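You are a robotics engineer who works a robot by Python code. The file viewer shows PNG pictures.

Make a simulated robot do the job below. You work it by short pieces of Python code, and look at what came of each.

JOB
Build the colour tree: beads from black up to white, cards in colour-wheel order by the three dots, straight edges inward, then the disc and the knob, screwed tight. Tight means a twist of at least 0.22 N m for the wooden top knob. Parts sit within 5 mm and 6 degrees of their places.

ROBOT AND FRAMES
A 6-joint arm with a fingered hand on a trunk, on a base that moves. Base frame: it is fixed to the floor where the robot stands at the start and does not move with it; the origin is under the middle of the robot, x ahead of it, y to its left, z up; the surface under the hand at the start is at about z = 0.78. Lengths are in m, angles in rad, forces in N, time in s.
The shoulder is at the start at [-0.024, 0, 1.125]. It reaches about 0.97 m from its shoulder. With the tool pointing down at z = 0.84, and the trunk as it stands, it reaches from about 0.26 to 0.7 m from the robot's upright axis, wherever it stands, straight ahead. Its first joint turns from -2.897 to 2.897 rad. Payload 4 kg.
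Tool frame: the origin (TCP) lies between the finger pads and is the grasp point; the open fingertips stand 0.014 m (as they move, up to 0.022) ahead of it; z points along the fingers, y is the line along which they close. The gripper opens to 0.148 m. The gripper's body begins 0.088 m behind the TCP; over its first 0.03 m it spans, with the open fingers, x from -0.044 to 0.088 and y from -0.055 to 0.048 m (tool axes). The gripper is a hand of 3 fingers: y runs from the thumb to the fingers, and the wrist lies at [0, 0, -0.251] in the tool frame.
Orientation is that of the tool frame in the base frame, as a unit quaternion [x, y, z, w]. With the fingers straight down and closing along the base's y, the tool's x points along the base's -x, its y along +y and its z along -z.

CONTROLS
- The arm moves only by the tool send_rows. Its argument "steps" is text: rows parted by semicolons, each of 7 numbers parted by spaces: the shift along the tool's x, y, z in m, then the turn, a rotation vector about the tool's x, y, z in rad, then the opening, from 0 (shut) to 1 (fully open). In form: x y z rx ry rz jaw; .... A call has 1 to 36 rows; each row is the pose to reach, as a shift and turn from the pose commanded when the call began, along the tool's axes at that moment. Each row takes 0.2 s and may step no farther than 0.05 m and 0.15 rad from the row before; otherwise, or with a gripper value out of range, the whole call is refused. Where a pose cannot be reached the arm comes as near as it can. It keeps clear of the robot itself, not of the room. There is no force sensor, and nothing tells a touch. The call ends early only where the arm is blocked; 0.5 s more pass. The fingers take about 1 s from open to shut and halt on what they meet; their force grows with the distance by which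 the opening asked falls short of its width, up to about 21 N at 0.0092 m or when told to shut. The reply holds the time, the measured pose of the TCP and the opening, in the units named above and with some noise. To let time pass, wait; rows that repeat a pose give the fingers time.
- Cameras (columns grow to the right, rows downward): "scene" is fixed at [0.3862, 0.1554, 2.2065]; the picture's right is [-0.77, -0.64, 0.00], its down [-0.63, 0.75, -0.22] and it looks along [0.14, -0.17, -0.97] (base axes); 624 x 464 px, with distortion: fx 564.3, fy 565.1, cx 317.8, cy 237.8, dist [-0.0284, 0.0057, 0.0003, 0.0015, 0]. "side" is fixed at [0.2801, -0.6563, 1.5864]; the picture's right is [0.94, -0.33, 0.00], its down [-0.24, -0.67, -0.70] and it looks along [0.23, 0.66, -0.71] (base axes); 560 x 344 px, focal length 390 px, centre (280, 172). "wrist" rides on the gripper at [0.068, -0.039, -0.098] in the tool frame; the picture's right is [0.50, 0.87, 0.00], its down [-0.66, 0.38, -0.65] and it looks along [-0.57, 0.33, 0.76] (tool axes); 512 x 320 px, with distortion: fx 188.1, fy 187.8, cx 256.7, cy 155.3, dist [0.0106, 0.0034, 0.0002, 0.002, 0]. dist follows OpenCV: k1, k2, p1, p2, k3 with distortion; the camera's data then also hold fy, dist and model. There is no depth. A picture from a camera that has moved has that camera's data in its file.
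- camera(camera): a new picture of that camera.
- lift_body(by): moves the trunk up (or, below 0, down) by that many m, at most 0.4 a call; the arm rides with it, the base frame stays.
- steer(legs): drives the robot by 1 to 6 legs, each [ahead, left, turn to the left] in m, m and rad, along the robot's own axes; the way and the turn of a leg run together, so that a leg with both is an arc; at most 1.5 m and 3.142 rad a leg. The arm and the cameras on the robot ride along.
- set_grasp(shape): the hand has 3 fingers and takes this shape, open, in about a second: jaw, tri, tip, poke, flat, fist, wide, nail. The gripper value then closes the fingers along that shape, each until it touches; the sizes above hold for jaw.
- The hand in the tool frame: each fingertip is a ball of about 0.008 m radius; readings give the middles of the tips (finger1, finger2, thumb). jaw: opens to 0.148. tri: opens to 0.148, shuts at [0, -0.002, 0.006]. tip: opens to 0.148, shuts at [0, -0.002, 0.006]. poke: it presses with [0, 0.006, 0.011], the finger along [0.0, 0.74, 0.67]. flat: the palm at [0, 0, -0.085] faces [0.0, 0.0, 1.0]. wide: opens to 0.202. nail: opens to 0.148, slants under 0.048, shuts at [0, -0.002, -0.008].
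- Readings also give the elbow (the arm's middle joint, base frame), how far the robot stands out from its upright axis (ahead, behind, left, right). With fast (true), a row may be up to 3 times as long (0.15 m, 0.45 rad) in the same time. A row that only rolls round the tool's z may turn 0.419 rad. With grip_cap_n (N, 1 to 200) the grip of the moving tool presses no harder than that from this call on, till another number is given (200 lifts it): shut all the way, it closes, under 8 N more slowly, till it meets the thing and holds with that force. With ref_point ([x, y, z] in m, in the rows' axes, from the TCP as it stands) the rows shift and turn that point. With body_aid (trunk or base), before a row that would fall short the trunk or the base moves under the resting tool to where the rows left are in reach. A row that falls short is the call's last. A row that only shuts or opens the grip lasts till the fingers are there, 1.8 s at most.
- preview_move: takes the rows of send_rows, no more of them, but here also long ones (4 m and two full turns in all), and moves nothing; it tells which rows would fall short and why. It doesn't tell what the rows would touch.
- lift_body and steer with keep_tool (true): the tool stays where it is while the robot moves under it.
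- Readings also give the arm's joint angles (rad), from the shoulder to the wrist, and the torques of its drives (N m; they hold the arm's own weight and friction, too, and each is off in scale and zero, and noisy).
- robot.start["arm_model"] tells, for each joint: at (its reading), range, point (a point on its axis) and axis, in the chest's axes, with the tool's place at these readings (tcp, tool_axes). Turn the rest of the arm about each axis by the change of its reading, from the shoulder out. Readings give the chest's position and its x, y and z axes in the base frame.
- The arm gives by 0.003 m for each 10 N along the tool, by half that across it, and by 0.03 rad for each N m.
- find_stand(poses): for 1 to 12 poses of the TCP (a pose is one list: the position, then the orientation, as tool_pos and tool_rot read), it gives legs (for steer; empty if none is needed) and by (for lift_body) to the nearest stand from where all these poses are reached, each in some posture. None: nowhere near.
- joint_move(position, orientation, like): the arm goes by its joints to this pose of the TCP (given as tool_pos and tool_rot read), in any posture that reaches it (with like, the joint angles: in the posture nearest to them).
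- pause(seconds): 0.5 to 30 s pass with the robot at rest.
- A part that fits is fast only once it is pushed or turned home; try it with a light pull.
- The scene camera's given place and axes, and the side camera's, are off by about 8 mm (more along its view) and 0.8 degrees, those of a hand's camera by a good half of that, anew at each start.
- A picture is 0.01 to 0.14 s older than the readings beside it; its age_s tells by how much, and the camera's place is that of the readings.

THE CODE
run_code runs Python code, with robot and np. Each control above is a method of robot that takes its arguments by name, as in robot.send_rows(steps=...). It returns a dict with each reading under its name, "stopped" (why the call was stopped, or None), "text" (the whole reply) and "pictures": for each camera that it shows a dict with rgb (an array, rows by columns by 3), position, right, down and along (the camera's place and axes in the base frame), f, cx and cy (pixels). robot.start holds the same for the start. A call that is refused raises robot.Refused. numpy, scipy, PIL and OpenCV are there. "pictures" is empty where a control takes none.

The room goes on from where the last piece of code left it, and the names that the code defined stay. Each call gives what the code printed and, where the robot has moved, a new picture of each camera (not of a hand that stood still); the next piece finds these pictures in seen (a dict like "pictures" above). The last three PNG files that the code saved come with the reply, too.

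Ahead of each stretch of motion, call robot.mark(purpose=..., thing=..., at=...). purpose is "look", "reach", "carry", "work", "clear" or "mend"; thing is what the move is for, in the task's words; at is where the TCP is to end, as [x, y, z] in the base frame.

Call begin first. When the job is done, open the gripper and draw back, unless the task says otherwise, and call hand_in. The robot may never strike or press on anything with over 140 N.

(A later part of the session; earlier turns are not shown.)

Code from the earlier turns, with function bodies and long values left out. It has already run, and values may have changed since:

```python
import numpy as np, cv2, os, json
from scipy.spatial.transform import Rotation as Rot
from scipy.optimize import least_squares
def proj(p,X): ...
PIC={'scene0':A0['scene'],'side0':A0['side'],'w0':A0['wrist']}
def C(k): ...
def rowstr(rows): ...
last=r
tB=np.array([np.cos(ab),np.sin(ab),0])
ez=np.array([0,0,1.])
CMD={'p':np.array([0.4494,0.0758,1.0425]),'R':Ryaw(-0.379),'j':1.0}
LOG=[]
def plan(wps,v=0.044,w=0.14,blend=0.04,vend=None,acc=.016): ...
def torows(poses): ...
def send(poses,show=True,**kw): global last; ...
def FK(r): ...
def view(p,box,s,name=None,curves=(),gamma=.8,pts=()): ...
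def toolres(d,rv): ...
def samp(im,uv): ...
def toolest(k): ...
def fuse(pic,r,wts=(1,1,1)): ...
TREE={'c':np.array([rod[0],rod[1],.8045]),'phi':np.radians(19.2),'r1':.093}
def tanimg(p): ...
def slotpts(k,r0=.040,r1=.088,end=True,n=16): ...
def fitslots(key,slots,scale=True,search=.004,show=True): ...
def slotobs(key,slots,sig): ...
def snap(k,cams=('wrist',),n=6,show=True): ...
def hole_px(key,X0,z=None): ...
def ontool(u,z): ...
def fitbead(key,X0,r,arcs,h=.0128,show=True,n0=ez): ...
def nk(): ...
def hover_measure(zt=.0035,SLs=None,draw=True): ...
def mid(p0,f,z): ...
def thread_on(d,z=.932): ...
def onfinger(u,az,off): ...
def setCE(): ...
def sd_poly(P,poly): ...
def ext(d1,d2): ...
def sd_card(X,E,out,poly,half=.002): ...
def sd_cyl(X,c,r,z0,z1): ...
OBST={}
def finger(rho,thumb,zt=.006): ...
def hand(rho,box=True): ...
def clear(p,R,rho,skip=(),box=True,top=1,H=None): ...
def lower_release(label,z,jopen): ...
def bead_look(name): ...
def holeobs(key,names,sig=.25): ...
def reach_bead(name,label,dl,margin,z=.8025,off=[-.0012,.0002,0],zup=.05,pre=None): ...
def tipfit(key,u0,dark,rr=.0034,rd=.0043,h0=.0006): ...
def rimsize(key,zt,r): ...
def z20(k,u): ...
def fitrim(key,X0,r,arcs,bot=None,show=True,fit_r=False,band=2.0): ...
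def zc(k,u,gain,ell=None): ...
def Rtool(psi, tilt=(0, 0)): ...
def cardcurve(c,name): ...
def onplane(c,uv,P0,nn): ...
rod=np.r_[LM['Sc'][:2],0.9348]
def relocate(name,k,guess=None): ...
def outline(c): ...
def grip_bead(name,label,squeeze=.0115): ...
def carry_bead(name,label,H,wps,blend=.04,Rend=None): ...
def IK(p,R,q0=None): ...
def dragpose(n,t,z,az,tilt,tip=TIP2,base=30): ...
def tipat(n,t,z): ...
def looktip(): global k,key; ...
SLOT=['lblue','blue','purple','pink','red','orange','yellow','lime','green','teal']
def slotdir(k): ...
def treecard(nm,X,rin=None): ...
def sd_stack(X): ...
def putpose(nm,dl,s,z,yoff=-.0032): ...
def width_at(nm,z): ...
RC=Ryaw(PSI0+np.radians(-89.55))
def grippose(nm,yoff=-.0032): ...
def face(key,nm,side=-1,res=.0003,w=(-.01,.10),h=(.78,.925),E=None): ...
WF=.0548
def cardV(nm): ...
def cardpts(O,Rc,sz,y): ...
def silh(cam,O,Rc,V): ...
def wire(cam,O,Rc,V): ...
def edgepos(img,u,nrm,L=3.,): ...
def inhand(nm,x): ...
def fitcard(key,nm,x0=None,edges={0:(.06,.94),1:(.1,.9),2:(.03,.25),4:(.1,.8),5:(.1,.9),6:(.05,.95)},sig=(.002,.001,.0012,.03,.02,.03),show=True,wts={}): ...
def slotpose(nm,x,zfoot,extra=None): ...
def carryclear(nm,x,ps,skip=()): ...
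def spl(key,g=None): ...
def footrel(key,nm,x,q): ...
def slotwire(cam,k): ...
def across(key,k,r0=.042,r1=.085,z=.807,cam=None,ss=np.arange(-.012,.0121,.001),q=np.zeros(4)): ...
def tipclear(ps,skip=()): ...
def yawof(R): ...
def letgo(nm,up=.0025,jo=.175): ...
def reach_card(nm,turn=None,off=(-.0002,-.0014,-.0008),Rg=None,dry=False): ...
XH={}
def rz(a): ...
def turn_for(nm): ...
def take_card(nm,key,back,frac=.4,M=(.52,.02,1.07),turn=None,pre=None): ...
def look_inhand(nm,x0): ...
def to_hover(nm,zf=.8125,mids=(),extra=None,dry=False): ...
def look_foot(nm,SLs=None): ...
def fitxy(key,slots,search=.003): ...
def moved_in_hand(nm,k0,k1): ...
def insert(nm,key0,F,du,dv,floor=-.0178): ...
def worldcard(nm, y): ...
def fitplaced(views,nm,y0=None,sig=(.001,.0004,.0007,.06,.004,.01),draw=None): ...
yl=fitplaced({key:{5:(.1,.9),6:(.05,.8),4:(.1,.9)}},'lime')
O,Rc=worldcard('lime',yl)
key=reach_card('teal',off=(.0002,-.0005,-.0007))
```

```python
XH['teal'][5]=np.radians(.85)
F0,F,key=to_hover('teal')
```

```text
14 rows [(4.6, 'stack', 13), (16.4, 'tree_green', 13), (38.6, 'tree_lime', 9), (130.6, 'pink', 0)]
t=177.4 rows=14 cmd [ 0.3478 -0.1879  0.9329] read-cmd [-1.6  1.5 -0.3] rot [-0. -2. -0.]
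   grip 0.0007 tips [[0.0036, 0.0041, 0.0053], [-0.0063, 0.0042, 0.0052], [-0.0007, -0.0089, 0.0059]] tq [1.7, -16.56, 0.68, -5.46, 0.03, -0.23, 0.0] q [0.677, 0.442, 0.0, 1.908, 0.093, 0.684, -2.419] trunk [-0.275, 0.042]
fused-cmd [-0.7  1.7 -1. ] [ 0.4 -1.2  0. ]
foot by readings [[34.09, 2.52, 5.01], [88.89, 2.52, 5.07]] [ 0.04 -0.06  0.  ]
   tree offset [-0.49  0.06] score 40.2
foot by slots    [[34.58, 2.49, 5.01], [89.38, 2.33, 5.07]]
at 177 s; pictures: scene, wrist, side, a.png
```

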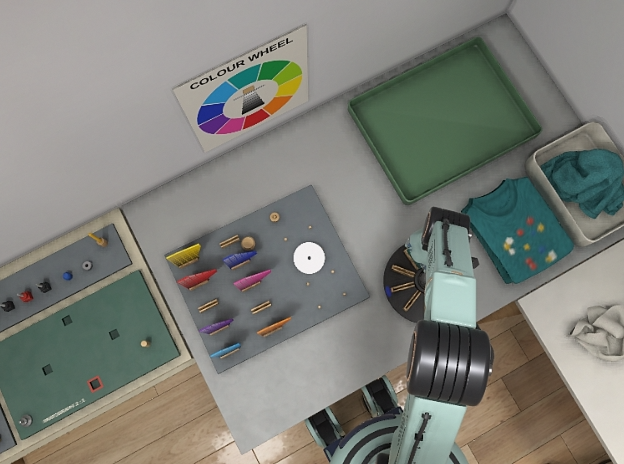

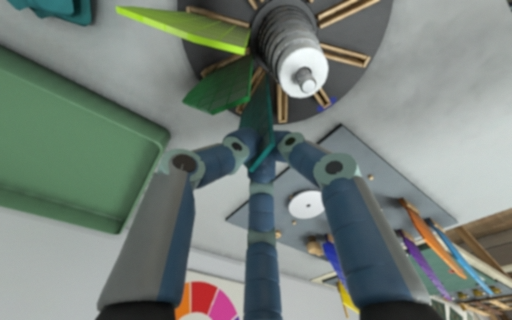

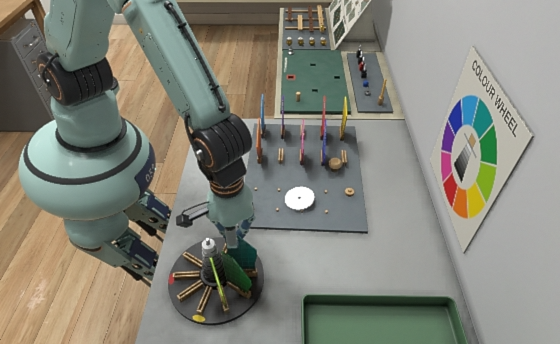

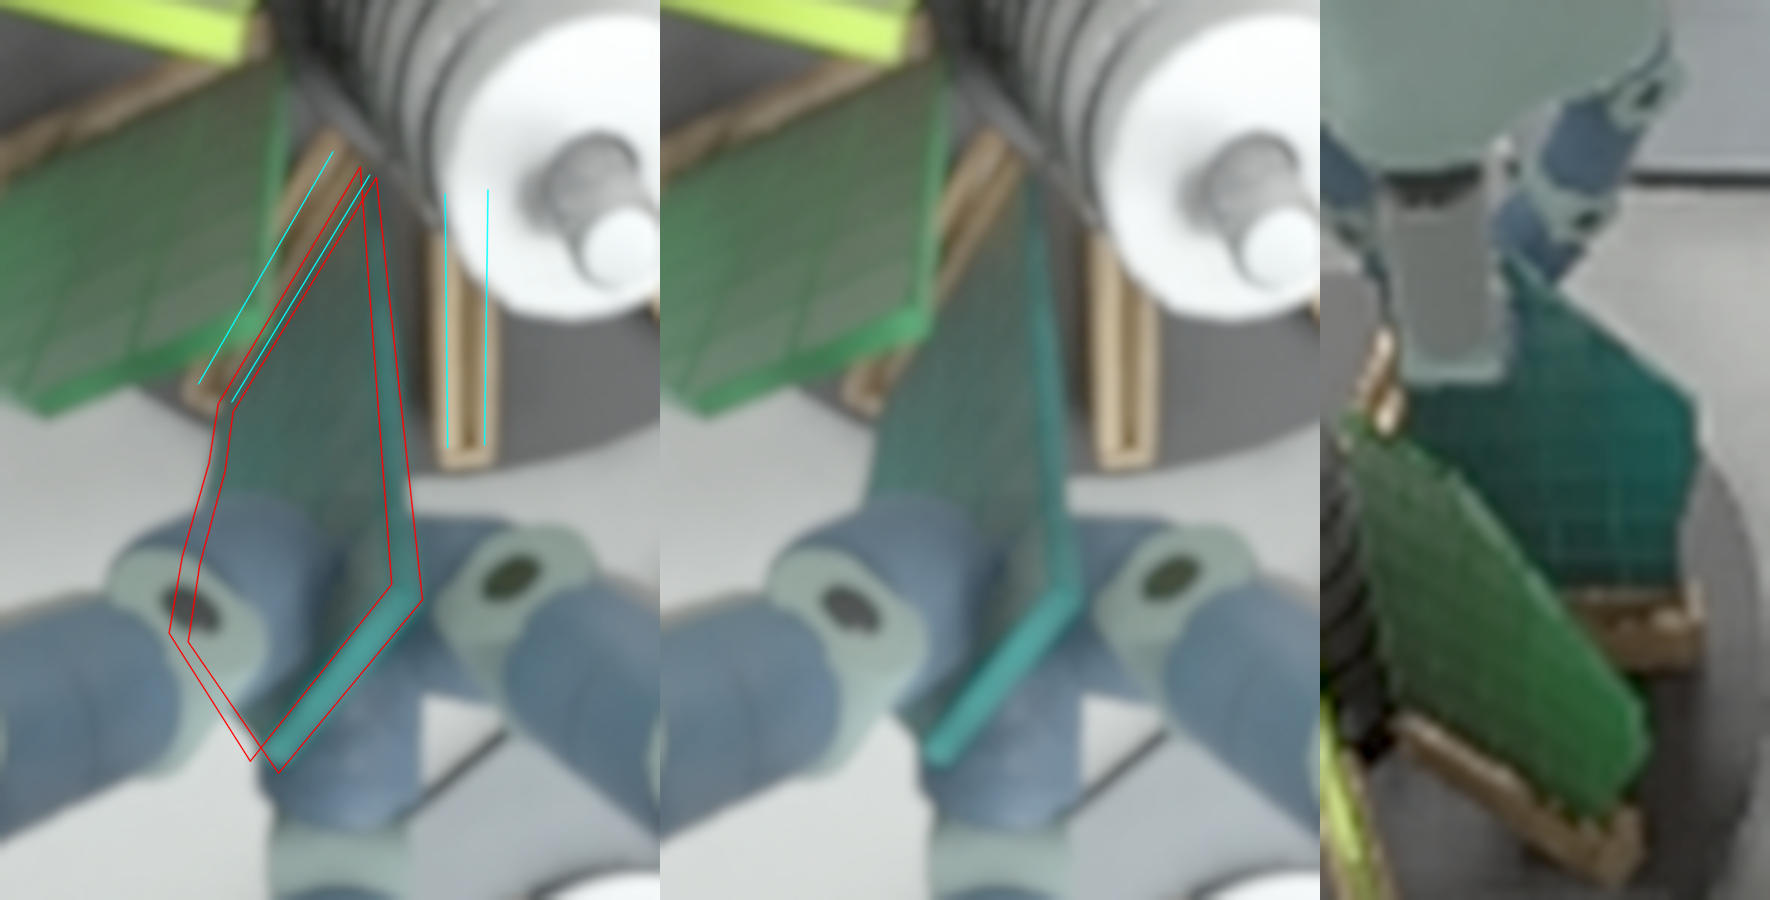

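```python
prevq=None
for L in LOG[-75:]:
    c=L['cmd']; r=L['r']
    if np.linalg.norm(c['p'][:2]-rod[:2])<.08 and 'joint angles' in r:
        sv_=dict(last); l0=last; last=r; qc,e=IK(c['p'],c['R']); last=l0
        q=np.array(r['joint angles']); pf,Rf=FK(r)
        print('%.1f'%r['time'],c['p'].round(4),'j %.2f'%c['j'],'dq mrad',((q-qc)*1e3)[[0,1,3,4,5,6]].round(1),'FK-cmd',((pf-c['p'])*1e3).round(1),'read-cmd',((np.array(r['tool_pos'])-c['p'])*1e3).round(1),'T',np.array(r['joint torques'])[[0,1,3]], 'chest',np.round(r['chest position'],4))
```

```text
49.3 [ 0.2946 -0.1758  0.9405] j 0.25 dq mrad [ 0.6  5.  -4.6 -0.8 -1.5 -1.1] FK-cmd [ 0.2 -1.8 -1.1] read-cmd [-0.8 -1.  -0.3] T [  1.95 -15.05  -5.18] chest [0.0849 0.2395 1.1285]
50.4 [ 0.2936 -0.1758  0.932 ] j 0.25 dq mrad [ 2.2 -3.3 -2.4 -2.4  2.9 -1.9] FK-cmd [-0.5 -1.4  2.1] read-cmd [0.5 0.4 2.4] T [  2.72 -11.43  -3.95] chest [0.0849 0.2398 1.1286]
51.6 [ 0.2932 -0.1753  0.9335] j 0.25 dq mrad [ 1.1  2.2 -5.9 -2.   4.  -1.5] FK-cmd [-0.  -1.7  0.4] read-cmd [ 0.7 -0.6  1.2] T [  2.73 -13.86  -4.77] chest [0.085  0.2398 1.1285]
52.7 [ 0.2947 -0.1747  0.9305] j 0.25 dq mrad [ 2.2  3.  -3.7 -2.6  2.6 -4.4] FK-cmd [-1.  -1.1 -0.4] read-cmd [ 0.1 -0.4  0.8] T [  1.89 -15.05  -5.14] chest [0.0848 0.2395 1.1285]
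54.0 [ 0.2947 -0.1747  0.863 ] j 0.25 dq mrad [ 2.4  2.4 -2.9 -1.4  0.1 -3.4] FK-cmd [-0.8 -1.4 -0.4] read-cmd [ 0.  -0.6  0.8] T [  1.76 -14.82  -3.5 ] chest [0.0847 0.2398 1.1285]
55.2 [ 0.2947 -0.1747  0.863 ] j 0.40 dq mrad [ 2.5  3.2 -3.9 -1.5 -1.4 -3.3] FK-cmd [-0.7 -2.1 -0.6] read-cmd [-1.6 -1.1 -0.2] T [  1.87 -16.36  -4.45] chest [0.0848 0.2395 1.1285]
64.9 [ 0.2943 -0.1769  0.954 ] j 0.22 dq mrad [ 5.8  3.  -1.5  6.2 -2.2 -9.3] FK-cmd [-1.1 -1.5 -0.8] read-cmd [-0.5 -0.5 -1. ] T [  1.53 -15.38  -5.39] chest [0.0848 0.2395 1.1285]
74.9 [ 0.2951 -0.1774  0.954 ] j 0.18 dq mrad [ 1.4  4.7 -0.9 -5.4 -2.7  7.7] FK-cmd [-1.5 -0.9 -1.8] read-cmd [-1.3 -0.5 -0.1] T [  1.41 -15.    -5.26] chest [0.0848 0.2395 1.1285]
76.0 [ 0.2955 -0.1775  0.9335] j 0.18 dq mrad [ 0.6 -2.2 -4.5 -7.1  4.1  8.1] FK-cmd [-0.3 -1.8  2.1] read-cmd [-1.1 -1.4  3. ] T [  1.57 -11.93  -3.65] chest [0.0846 0.24   1.1286]
76.9 [ 0.2955 -0.1775  0.9305] j 0.18 dq mrad [  4.6 -10.9  -0.7  -6.2   8.8   6.6] FK-cmd [-2.  -1.1  5.2] read-cmd [-1.2 -1.7  5.6] T [ 1.08 -9.37 -2.91] chest [0.0835 0.2412 1.1294]
78.0 [ 0.2966 -0.1772  0.9325] j 0.18 dq mrad [ 0.8 -0.2 -0.7 -7.7  1.2 10.8] FK-cmd [-1.4 -0.6  0.3] read-cmd [-1.4 -0.1  0.1] T [  0.58 -14.79  -5.12] chest [0.0843 0.2404 1.1289]
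79.1 [ 0.2962 -0.1772  0.8795] j 0.18 dq mrad [-0.6  3.7 -1.7 -7.6 -0.8 10.5] FK-cmd [-0.7 -0.4 -1.3] read-cmd [-0.4 -0.8 -0.8] T [  1.91 -14.95  -4.12] chest [0.0844 0.2407 1.1289]
80.0 [ 0.2962 -0.1772  0.8795] j 0.36 dq mrad [-0.7  5.2 -0.2 -7.7 -4.6 10.8] FK-cmd [-1.  -0.2 -2.3] read-cmd [-1.1 -1.2 -1.6] T [  1.83 -16.17  -4.47] chest [0.0845 0.2406 1.1289]
107.5 [ 0.2945 -0.1758  0.954 ] j 0.15 dq mrad [ 1.2  4.2 -5.5 -6.   5.2  2.5] FK-cmd [-1.1 -1.1 -0.4] read-cmd [-1.3 -0.8 -0.5] T [  2.32 -14.68  -5.26] chest [0.0846 0.2405 1.1289]
108.5 [ 0.2943 -0.1735  0.9355] j 0.15 dq mrad [ 0.6 -0.3 -4.  -5.7  3.3  5.5] FK-cmd [-0.4 -1.4  1.1] read-cmd [ 0.1 -0.4  1.7] T [  1.89 -14.25  -5.75] chest [0.0846 0.2406 1.1288]
109.5 [ 0.2936 -0.1746  0.932 ] j 0.15 dq mrad [-0.  -4.4  0.5 -5.7  5.   5.4] FK-cmd [-0.8  0.5  1.8] read-cmd [ 0.1 -1.4  2.8] T [  3.17 -13.04  -4.32] chest [0.0848 0.2412 1.1288]
110.3 [ 0.2951 -0.174   0.93  ] j 0.15 dq mrad [ 0.1  1.3 -1.4 -5.7  3.2  3.8] FK-cmd [-0.9  0.1 -0.2] read-cmd [-0.7 -0.9  1.4] T [  1.63 -15.    -5.3 ] chest [0.0846 0.2407 1.1287]
111.4 [ 0.2951 -0.174   0.892 ] j 0.15 dq mrad [-1.1 -0.   0.1 -6.1  2.3  6.3] FK-cmd [-0.5  0.6 -0.1] read-cmd [-0.5  0.5  1.2] T [  1.93 -15.34  -4.44] chest [0.0846 0.2409 1.1287]
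112.6 [ 0.2951 -0.174   0.892 ] j 0.34 dq mrad [-0.8  0.4 -0.5 -6.1  2.6  6. ] FK-cmd [-0.5  0.5 -0.1] read-cmd [-0.8  0.3  1.1] T [  1.74 -15.64  -4.73] chest [0.0846 0.2407 1.1287]
122.0 [ 0.2963 -0.1753  0.954 ] j 0.13 dq mrad [ 1.4 -0.2  3.4  2.  -7.  -3.6] FK-cmd [-0.5 -0.4 -0.7] read-cmd [-0.5 -0.4  0. ] T [  1.53 -14.75  -5.31] chest [0.0845 0.2408 1.1287]
123.0 [ 0.2971 -0.1749  0.9325] j 0.13 dq mrad [ 0.8  0.8  3.1  1.6 -3.4 -1.5] FK-cmd [-0.6  0.6 -1. ] read-cmd [ 0.2 -0.   0.4] T [  1.87 -14.98  -5.04] chest [0.0847 0.2407 1.1287]
123.9 [ 0.2971 -0.1749  0.9075] j 0.13 dq mrad [ 1.1  1.   1.7  2.7 -5.6 -2.6] FK-cmd [-0.2 -0.5 -0.8] read-cmd [-0.3 -0.5 -0.4] T [  1.65 -15.02  -4.52] chest [0.0846 0.2409 1.1287]
125.2 [ 0.2971 -0.1749  0.9075] j 0.31 dq mrad [ 1.3  1.3  1.2  2.7 -5.3 -2.8] FK-cmd [-0.2 -0.7 -0.8] read-cmd [-0.2 -0.7 -0.6] T [  1.77 -15.26  -5.05] chest [0.0846 0.2407 1.1287]
133.4 [ 0.2964 -0.1763  0.954 ] j 0.10 dq mrad [ 0.2  2.  -0.1 -4.9  0.5  2.4] FK-cmd [-1.1  0.1 -0.8] read-cmd [ 0.  -1.4  0.3] T [  1.97 -14.95  -5.34] chest [0.0847 0.2409 1.1287]
134.5 [ 0.2956 -0.1755  0.9325] j 0.10 dq mrad [ 0.4  0.6 -0.  -4.2 -2.4  1.4] FK-cmd [-0.7 -0.8 -0.3] read-cmd [-1.1 -0.8 -0.9] T [  2.58 -14.99  -4.64] chest [0.0849 0.2408 1.1287]
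135.2 [ 0.296  -0.1754  0.9205] j 0.10 dq mrad [ 0.2 -0.8 -0.5 -4.6  0.1  1.8] FK-cmd [-0.5 -0.6  0.5] read-cmd [-1.3 -1.3  1.1] T [  1.54 -13.08  -4.22] chest [0.0847 0.2411 1.1287]
136.3 [ 0.296  -0.1754  0.9205] j 0.29 dq mrad [ 0.1  1.3  1.6 -4.6 -2.   1.8] FK-cmd [-1.1  0.3 -1. ] read-cmd [-0.7 -1.2 -0.7] T [  1.72 -15.1   -5.35] chest [0.0847 0.2411 1.1287]
147.2 [ 0.2996 -0.236   0.9337] j 0.00 dq mrad [ 3.   5.7 -6.7 -3.7  0.7  0.4] FK-cmd [-1.4 -2.6 -1. ] read-cmd [-2.1 -4.3  0.5] T [  2.4  -17.64  -5.57] chest [0.0848 0.241  1.1287]
148.3 [ 0.3009 -0.2341  0.9217] j 0.00 dq mrad [ 0.1  1.1 -0.2 -3.8 -2.   0.9] FK-cmd [-0.6 -0.6 -0.5] read-cmd [-1.9 -0.9 -0.4] T [  1.97 -16.97  -5.29] chest [0.0847 0.2411 1.1287]
149.2 [ 0.3009 -0.2353  0.9072] j 0.00 dq mrad [ 1.  -2.   3.  -3.7 -1.3  2.4] FK-cmd [-1.3  0.3  0.3] read-cmd [-1.  -1.3  1.8] T [  1.71 -15.93  -4.2 ] chest [0.0847 0.2412 1.1288]
149.6 [ 0.3009 -0.2353  0.9047] j 0.00 dq mrad [  2.4 -10.7   5.5  -4.5   2.7   2.2] FK-cmd [-1.8  0.4  4.1] read-cmd [-0.9 -1.3  4.1] T [  1.44 -13.08  -3.92] chest [0.0841 0.2419 1.13  ]
151.1 [ 0.3009 -0.2353  0.9072] j 0.17 dq mrad [ 0.1 -2.5  4.3 -3.9 -1.8  1.6] FK-cmd [-1.1  0.8  0.2] read-cmd [-1.6 -0.7  1.2] T [  2.   -17.6   -5.48] chest [0.0842 0.2414 1.1299]
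163.0 [ 0.3304 -0.2151  0.9332] j 0.00 dq mrad [ 4.3  0.8 -1.4  4.6 -0.1 -6.5] FK-cmd [-1.  -1.2  0.1] read-cmd [-0.1 -1.9 -0.5] T [  1.75 -17.29  -5.48] chest [0.084  0.2403 1.1293]
163.9 [ 0.3296 -0.2149  0.9225] j 0.00 dq mrad [ 6.6 -1.9  1.8  3.9 -1.7 -8.3] FK-cmd [-2.4 -1.3  0.8] read-cmd [-1.5 -0.1 -0.5] T [  1.63 -16.74  -5.43] chest [0.084  0.2404 1.1293]
165.0 [ 0.3296 -0.2149  0.9077] j 0.00 dq mrad [ 5.1 -4.1  2.9  5.3 -1.8 -8. ] FK-cmd [-1.5 -0.8  1.5] read-cmd [-0.4 -0.1  1.6] T [  1.96 -16.69  -4.85] chest [0.084  0.2406 1.1293]
166.2 [ 0.3296 -0.2149  0.9077] j 0.15 dq mrad [ 5.4 -3.6  2.2  3.4 -2.5 -8.2] FK-cmd [-1.8 -1.3  1.5] read-cmd [-2.3 -0.9  0.7] T [  1.87 -17.16  -5.49] chest [0.084  0.2404 1.1293]
177.4 [ 0.3478 -0.1879  0.9329] j 0.00 dq mrad [-0.2 -2.4  8.6  2.3 -6.  -2.8] FK-cmd [-0.9  2.1 -1. ] read-cmd [-1.6  1.5 -0.3] T [  1.7  -16.56  -5.46] chest [0.0841 0.2402 1.1293]
at 177 s; pictures: none, as the robot has not moved
```

```python
ok=insert('teal',key,F,0,-.0013); print(ok)
```

```text
t=178.2 rows=2 cmd [ 0.3474 -0.1892  0.9233] read-cmd [-0.5  1.1 -0.2] rot [-0. -2. -0.]
   grip 0.0007 tips [[0.0036, 0.0041, 0.0053], [-0.0063, 0.0042, 0.0052], [-0.0007, -0.0089, 0.0059]] tq [1.91, -16.72, 0.67, -5.38, 0.03, -0.22, -0.02] q [0.679, 0.463, 0.0, 1.904, 0.096, 0.667, -2.423] trunk [-0.275, 0.042]
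fused-cmd [-0.4  1.5 -0.4] [ 0.3 -1.4 -0.3]
mouth: foot [[34.47, 1.16, -3.9], [89.27, 1.15, -3.83]] moved px [0.0, 0.1] dT [ 0.21 -0.16 -0.01  0.08  0.    0.01 -0.02]
t=179.0 rows=3 cmd [ 0.3474 -0.1892  0.9076] read-cmd [-0.2 -0.9  2.4] rot [-0. -2.  2.]
   grip 0.0008 tips [[0.0049, 0.004, 0.0049], [-0.0054, 0.0042, 0.0047], [-0.0007, -0.0089, 0.0059]] tq [1.17, -13.82, 0.71, -4.41, 0.17, -0.42, 0.0] q [0.679, 0.492, 0.0, 1.904, 0.099, 0.639, -2.428] trunk [-0.275, 0.042]
fused-cmd [-0.9 -0.6  2.3] [ 0.3 -1.1 -0.2]
floor: foot [[34.59, -1.02, -16.96], [89.39, -1.03, -16.91]] moved px [-0.05, -0.15] dT [-0.53  2.74  0.03  1.05  0.14 -0.19  0.  ]
True
at 179 s; pictures: scene, wrist, side, a.png
```

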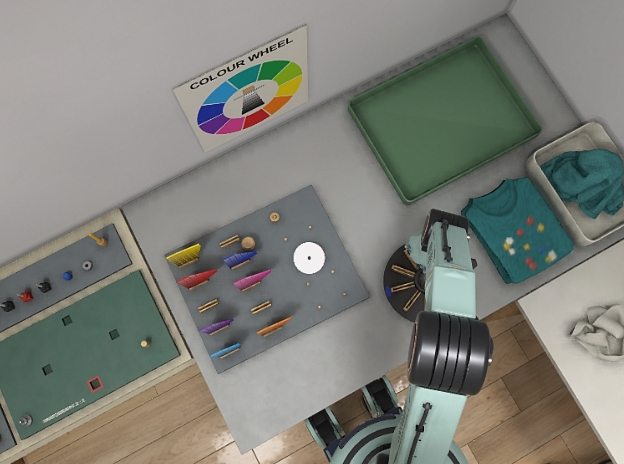

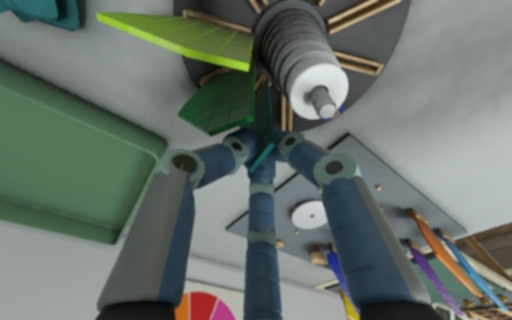

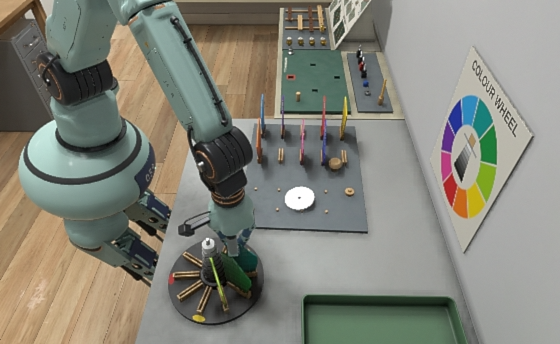

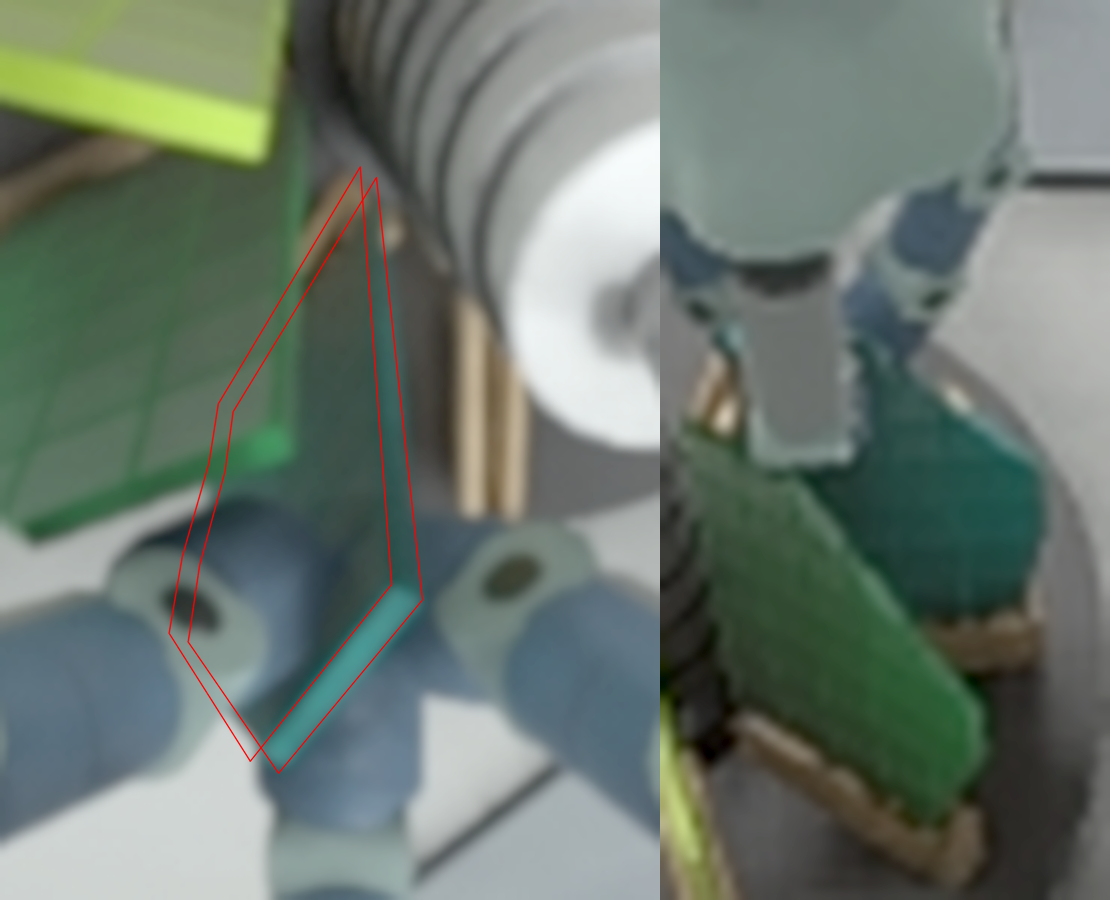

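```python
x0=np.r_[0,.0005,0,np.radians([-1.2,-.5,.3])]
for tl in(-8,-5,0,5,8):
    p,R=slotpose('lblue',x0,.789); Rt=R@Rot.from_rotvec([0,np.radians(tl),0]).as_matrix()
    o=[]
    for dz in(0,.18):
        q,e=IK(p+[0,0,dz],Rt,[.65,.45,0,2,.14,.59,-3.0]); o.append(q.round(3))
    print(tl,o,'wrist lean (out,side)',(-Rt[:,2]@np.c_[slotdir(0),np.cross(ez,slotdir(0))]).round(3))
```

```text
-8 [array([ 0.72 ,  0.435,  0.   ,  2.039,  0.406,  0.567, -3.352]), array([ 0.757,  0.138,  0.   ,  1.868,  0.258,  1.02 , -3.179])] wrist lean (out,side) [-0.131  0.02 ]
-5 [array([ 0.691,  0.433,  0.   ,  2.032,  0.3  ,  0.562, -3.232]), array([ 0.727,  0.139,  0.   ,  1.859,  0.191,  1.022, -3.113])] wrist lean (out,side) [-0.079  0.02 ]
0 [array([ 0.642,  0.434,  0.   ,  2.017,  0.123,  0.569, -3.033]), array([ 0.676,  0.144,  0.   ,  1.844,  0.082,  1.033, -3.005])] wrist lean (out,side) [0.009 0.021]
5 [array([ 0.594,  0.442,  0.   ,  1.999, -0.043,  0.596, -2.846]), array([ 0.626,  0.154,  0.   ,  1.828, -0.024,  1.054, -2.901])] wrist lean (out,side) [0.096 0.021]
8 [array([ 0.566,  0.45 ,  0.   ,  1.986, -0.133,  0.62 , -2.744]), array([ 0.596,  0.163,  0.   ,  1.818, -0.085,  1.071, -2.842])] wrist lean (out,side) [0.148 0.021]
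at 179 s; pictures: none, as the robot has not moved
```

```python
def turn_for(nm):
    a=(TREE['phi']+np.radians(36*SLOT.index(nm))-np.arctan2(-RC[1,0],-RC[0,0])+np.pi)%(2*np.pi)-np.pi
    return a-2*np.pi if nm=='blue' else a
print({n:round(np.degrees(turn_for(n))) for n in SLOT})
RL=RC@Rot.from_rotvec([0,np.radians(4),0]).as_matrix()
letgo('teal',up=.002,jo=.12); key=reach_card('lblue',off=(0,-.0004,-.0007),Rg=RL)
```

```text
{'lblue': 132, 'blue': -192, 'purple': -156, 'pink': -120, 'red': -84, 'orange': -48, 'yellow': -12, 'lime': 24, 'green': 60, 'teal': 96}
18 rows; clearance [(3.4, 'lblue', 15), (30.1, 'purple', 15), (37.7, 'tree_teal', 0), (42.4, 'orange', 9)]
t=184.5 rows=18 cmd [0.561  0.2789 0.9082] read-cmd [ 1.2 -2.6 -0.6] rot [ 0.  3. -4.]
   grip 0.0316 tips [[0.0212, 0.0118, 0.005], [-0.0208, 0.0123, 0.0065], [-0.0004, -0.0247, 0.0056]] tq [-0.8, -15.65, 0.59, -4.67, 0.1, -0.22, -0.01] q [-0.457, 0.421, 0.0, 2.028, 0.007, 0.545, 0.473] trunk [-0.275, 0.042]
fused-cmd [ 0.9 -2.1 -1.1] [ 0.4  3.8 -2.9]
hand - planned [ 1.5 -1.2 -0.4]
at 184 s; pictures: scene, wrist, side, a.png
```

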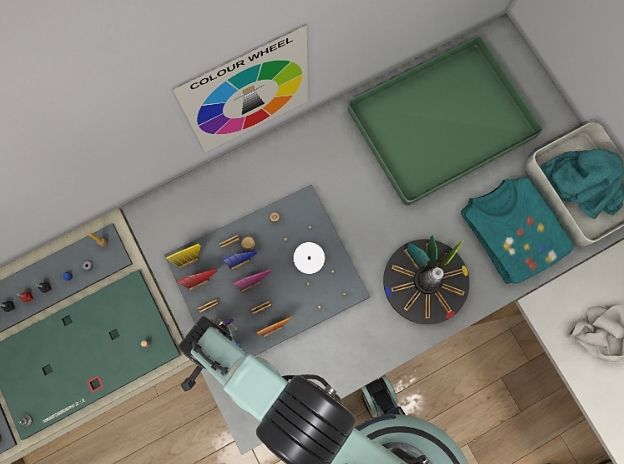

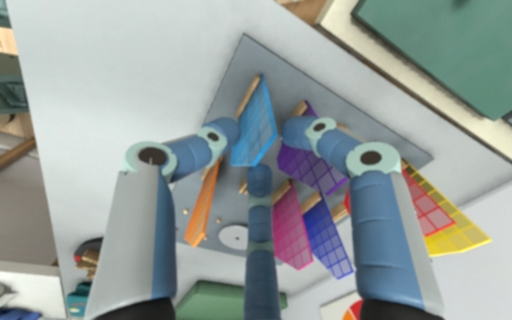

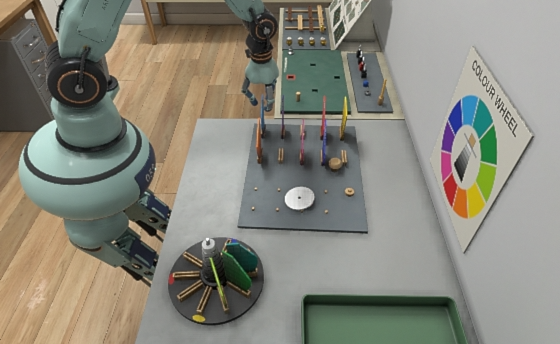

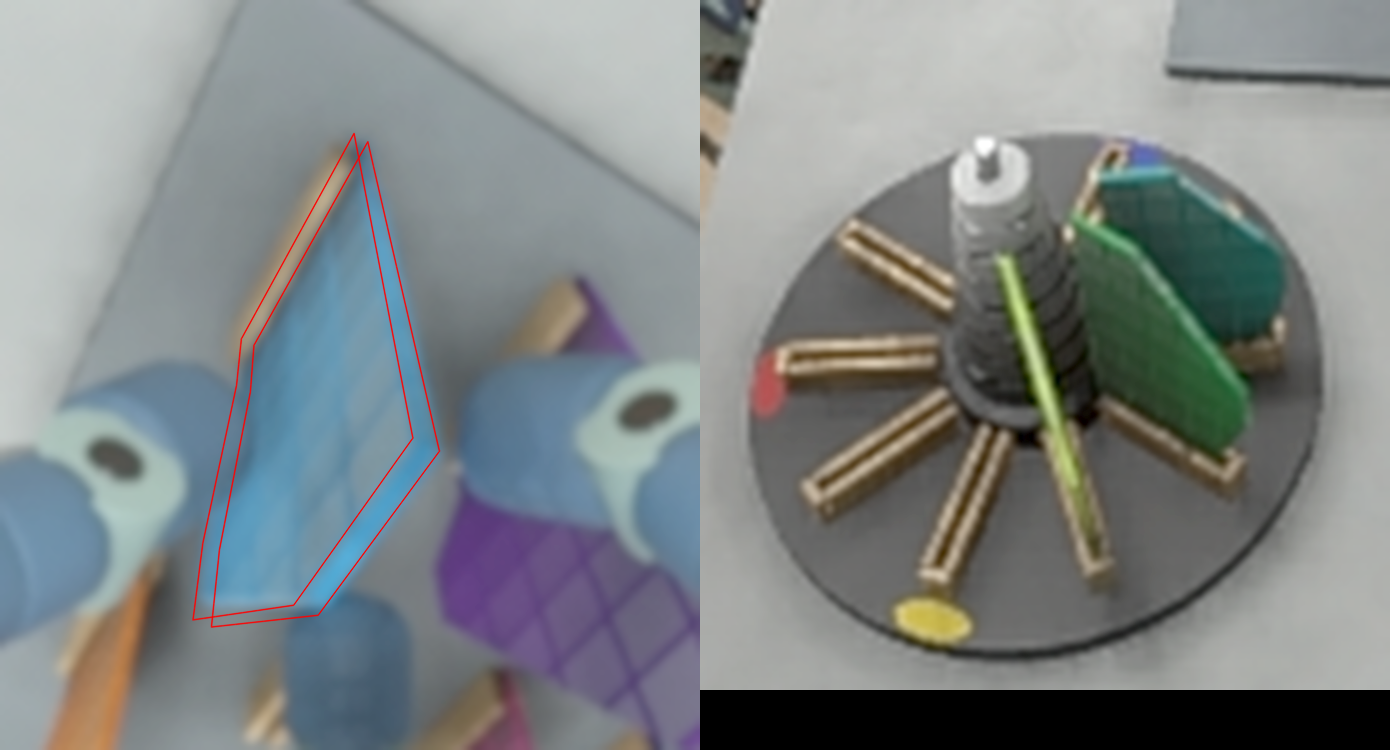

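```python
def take_card(nm,key,back,frac=.4,M=(.52,.02,1.07),turn=None,pre=None):
    pa=toolest(key)[0]; d=pa-grippose(nm,-.0028); rv=Rot.from_matrix(CMD['R'].T@RC).as_rotvec()
    x0=np.r_[-d@RC[:,0]-.0003+.006*rv[1],.0004,d[2],np.radians([-1.2,-.5,.3])+rv]
    robot.mark(purpose='reach',thing=nm+' card',at=list(CMD['p'])); send([(CMD['p'],CMD['R'],0.)])
    OBST.pop(nm,None); p0=CMD['p'].copy(); R0=CMD['R']; turn=turn_for(nm) if turn is None else turn; Rm_=rz(turn*frac)@R0
    robot.mark(purpose='carry',thing=nm+' card',at=list(slotpose(nm,x0,.789)[0]))
    if pre is not None: wps,bl=pre(p0,R0)
    elif back: wps,bl=[(p0+[0,0,.025],R0,None,.018),(p0+[0,0,.165],R0,None)],[0,.03]
    else: wps,bl=[(p0+[0,0,.025],R0,None,.018),(p0+[0,0,.05],R0,None),(p0-.07*tB+[0,0,.125],R0,None)],[0,.02,.05]
    ps=plan(wps+[(M,Rm_,None)],blend=bl); cl=carryclear(nm,x0,ps,['rack_'+nm,'board']); print(len(ps),'rows',cl)
    if cl[0][0]<6: raise RuntimeError('tight')
    send(ps); return look_inhand(nm,x0)
x=take_card('lblue',key,True,frac=.45,M=(.49,.02,1.07))
```

```text
t=186.0 rows=1 cmd [0.561  0.2789 0.9082] read-cmd [ 1.  -2.5 -0.7] rot [-2.  2. -1.]
   grip 0.0015 tips [[0.0062, 0.0041, 0.0062], [-0.0051, 0.0042, 0.006], [0.0006, -0.0094, 0.0058]] tq [-0.63, -14.95, 0.65, -5.02, 0.1, -0.18, 0.02] q [-0.457, 0.419, 0.0, 2.03, 0.007, 0.543, 0.473] trunk [-0.275, 0.042]
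14 rows [(34.6, 'orange', 8), (36.0, 'purple', 0), (51.1, 'rack_purple', 0), (54.6, 'rack_orange', 0)]
t=189.3 rows=14 cmd [0.49 0.02 1.07] read-cmd [-0.5 -0.7  1.1] rot [-2. -1. -2.]
   grip 0.002 tips [[0.0051, 0.0041, 0.005], [-0.0052, 0.0039, 0.0044], [-0.0005, -0.0092, 0.0054]] tq [0.15, -12.9, 0.74, -6.46, -0.06, -0.1, 0.02] q [0.152, 0.136, 0.0, 1.874, 0.052, 1.063, -1.194] trunk [-0.275, 0.042]
fused-cmd [-0.9 -0.1  0.9] [-3.  -0.9 -1.2]
w79 lblue shift [ 0.08  0.11 -0.55] rot deg [-0.96 -4.03  0.39] sd [0.42 0.34 0.73 0.13 0.21 0.38] res {0: (np.float64(-0.04), np.float64(0.33)), 1: (np.float64(-0.13), np.float64(0.11)), 5: (np.float64(-0.01), np.float64(0.11)), 6: (np.float64(-0.01), np.float64(0.1))}
   foot corners in tool [[14.0, -0.34, 120.69], [-40.66, -0.75, 116.84]]
at 189 s; pictures: scene, wrist, side, a.png
```

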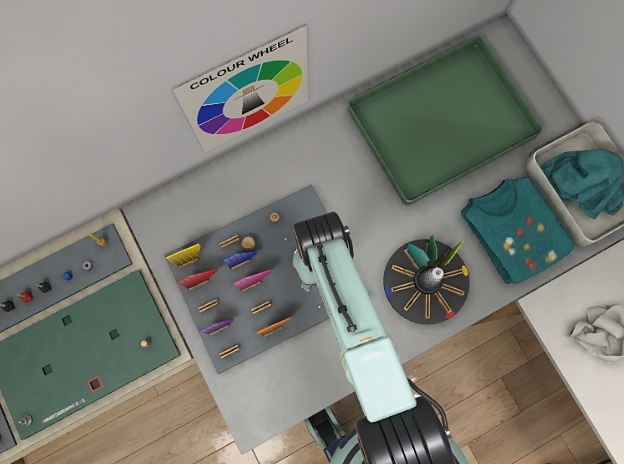

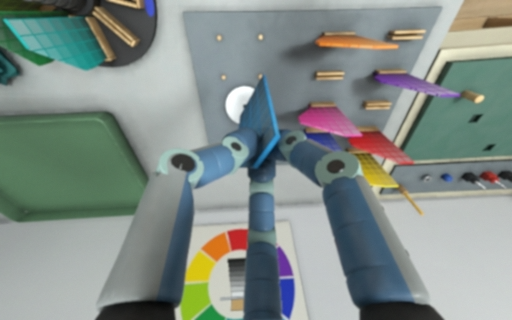

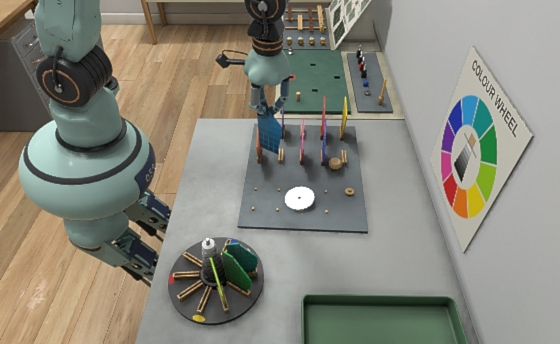

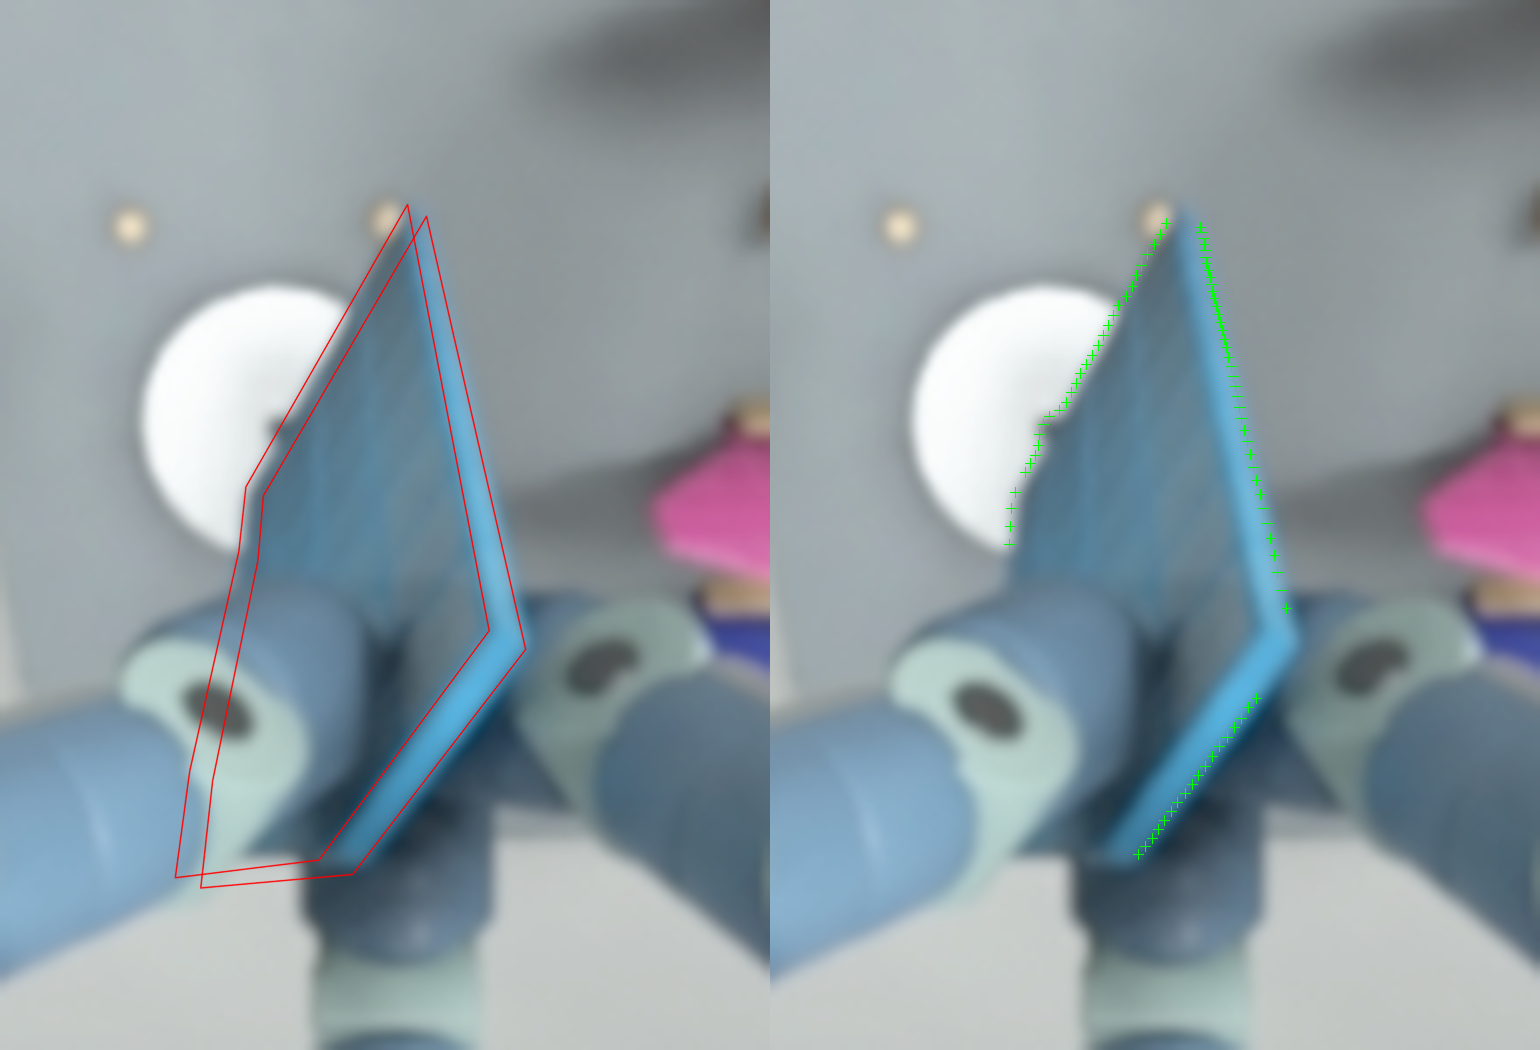

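```python
XH['lblue'][5]=np.radians(.25)
ps=to_hover('lblue',dry=True); t=robot.preview_move(steps=rowstr(torows(ps)))['text']; print(t.split('\n')[0])
q=np.array(last['joint angles'])
for p,R,j in ps: q,e=IK(p,R,q); print(round(q[6],2),end=' ')
if 'short' not in t.split('\n')[0] or 'no row' in t.lower(): F0,F,key=to_hover('lblue')
```

```text
16 rows [(4.8, 'stack', 15), (18.1, 'tree_teal', 15), (38.3, 'tree_green', 11), (54.0, 'tree_lime', 11)]
every row is in reach
-1.27 -1.4 -1.57 -1.75 -1.93 -2.11 -2.29 -2.48 -2.66 -2.84 -2.92 -2.92 -2.91 -2.91 -2.9 -2.9 16 rows [(4.8, 'stack', 15), (18.1, 'tree_teal', 15), (38.3, 'tree_green', 11), (54.0, 'tree_lime', 11)]
t=192.9 rows=16 cmd [ 0.3498 -0.1542  0.9324] read-cmd [-0.1 -0.2  0.5] rot [ 2.  2. -3.]
   grip 0.002 tips [[0.0051, 0.0041, 0.005], [-0.0052, 0.0039, 0.0044], [-0.0005, -0.0092, 0.0054]] tq [1.17, -15.7, 0.57, -5.17, -0.1, -0.21, 0.04] q [0.613, 0.393, 0.0, 1.993, 0.005, 0.651, -2.899] trunk [-0.275, 0.042]
fused-cmd [-1.  -0.3 -0.3] [ 1.9  2.5 -4.7]
foot by readings [[34.28, 0.77, 5.79], [89.08, 0.51, 5.7]] [ 0.15  0.1  -0.27]
   tree offset [-0.99  0.25] score 52.6
foot by slots    [[35.13, 0.1, 5.79], [89.93, -0.32, 5.7]]
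at 193 s; pictures: scene, wrist, side, a.png
```

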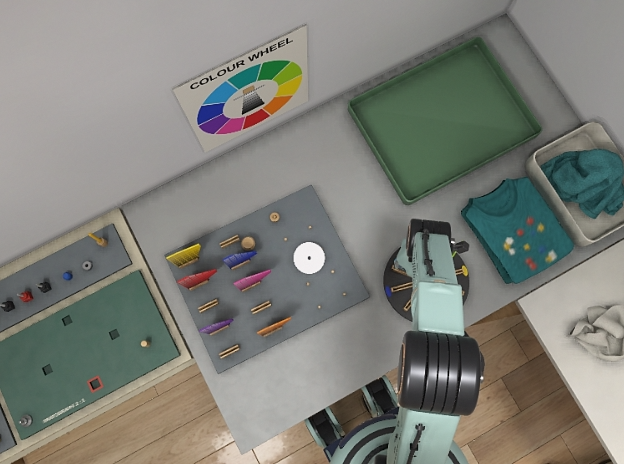

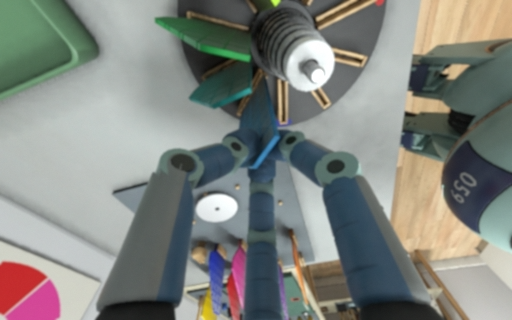

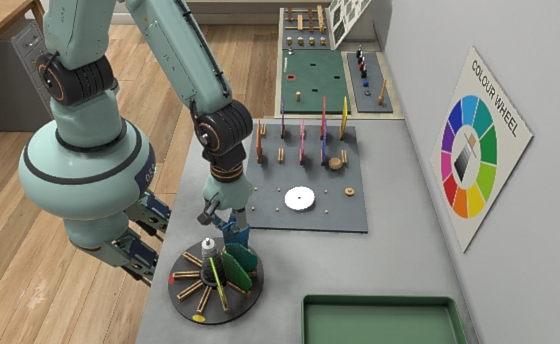

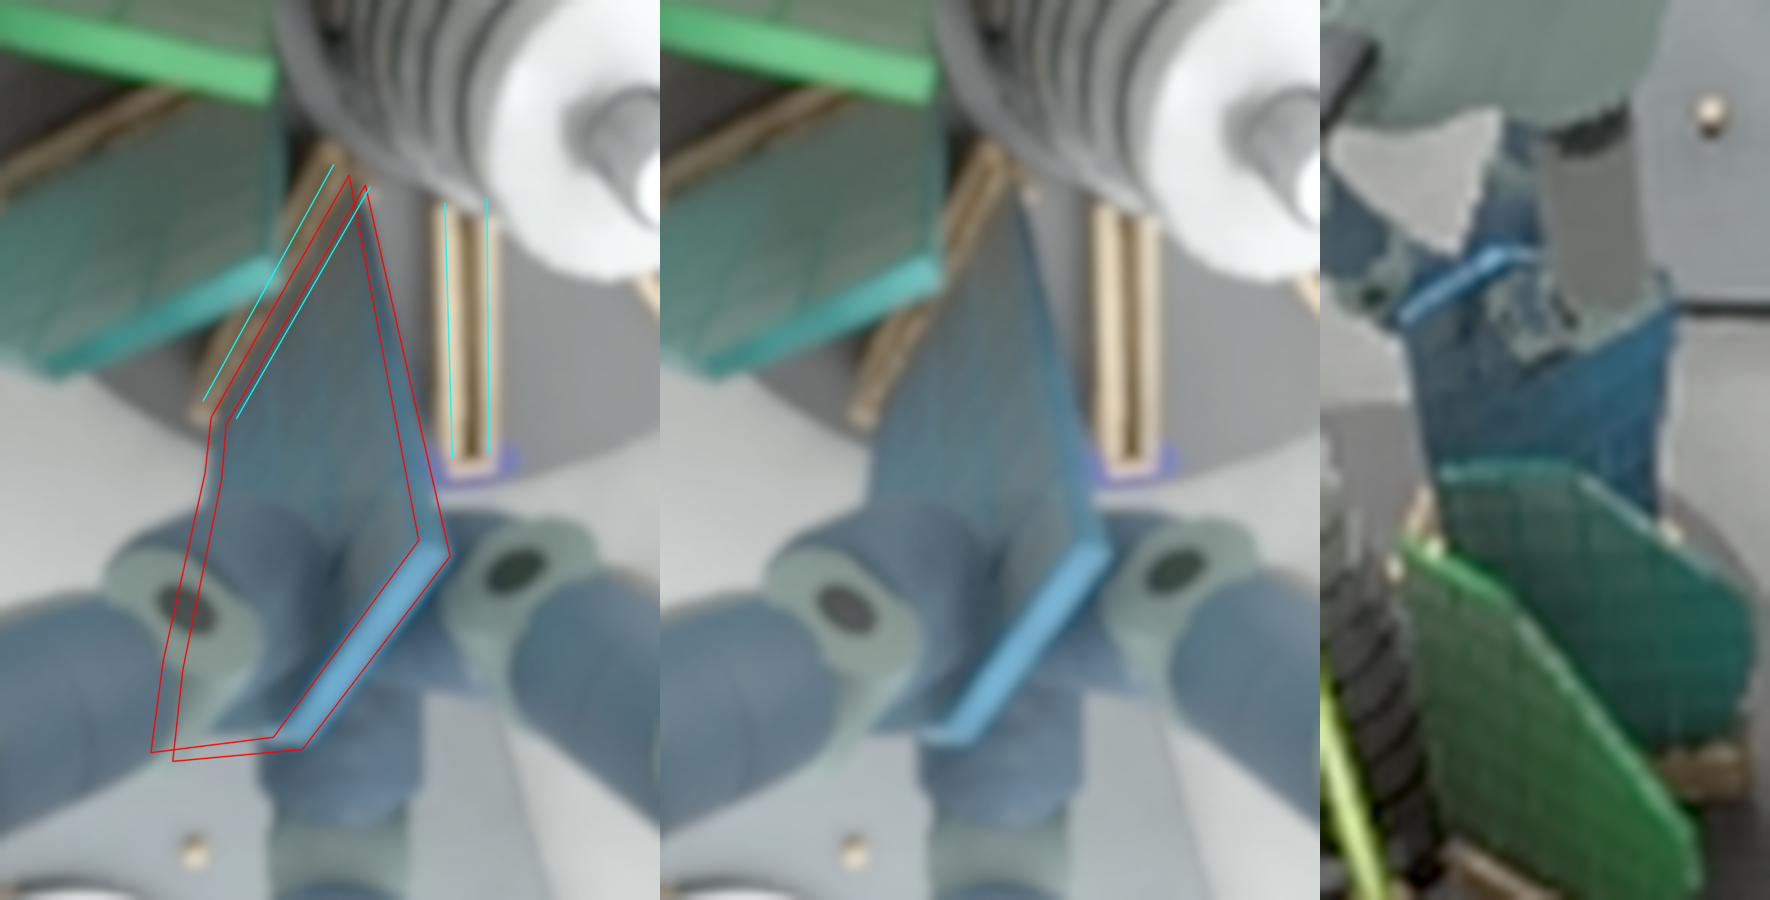

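```python
ok=insert('lblue',key,F,-.0004,-.0001,floor=-.0174); print(ok)
```

```text
t=193.8 rows=2 cmd [ 0.3495 -0.1544  0.9221] read-cmd [-0.6  0.7 -0.3] rot [ 2.  2. -3.]
   grip 0.002 tips [[0.0051, 0.0041, 0.005], [-0.0052, 0.0039, 0.0044], [-0.0005, -0.0092, 0.0054]] tq [1.22, -14.97, 0.6, -5.1, -0.15, -0.2, 0.05] q [0.611, 0.414, 0.0, 1.998, 0.005, 0.625, -2.899] trunk [-0.275, 0.042]
fused-cmd [-0.9 -0.3 -0.5] [ 1.8  1.9 -4.3]
mouth: foot [[34.08, 0.53, -4.68], [88.88, 0.3, -4.75]] moved px [0.0, -0.1] dT [ 0.05  0.73  0.03  0.07 -0.05  0.01  0.01]
t=194.6 rows=3 cmd [ 0.3495 -0.1544  0.9077] read-cmd [ 0.9 -1.8  0.6] rot [ 2.  2. -3.]
   grip 0.002 tips [[0.0051, 0.0041, 0.005], [-0.0052, 0.0039, 0.0044], [-0.0005, -0.0092, 0.0054]] tq [1.34, -14.86, 0.6, -4.45, 0.06, -0.15, -0.01] q [0.609, 0.443, 0.0, 1.997, 0.005, 0.597, -2.897] trunk [-0.275, 0.042]
fused-cmd [-0.2 -1.6  0.4] [ 2.   2.5 -3.3]
floor: foot [[34.27, -0.93, -18.24], [89.07, -1.11, -18.34]] moved px [0.05, -0.3] dT [ 0.17  0.84  0.03  0.72  0.16  0.06 -0.05]
True
at 195 s; pictures: scene, wrist, side, a.png
```

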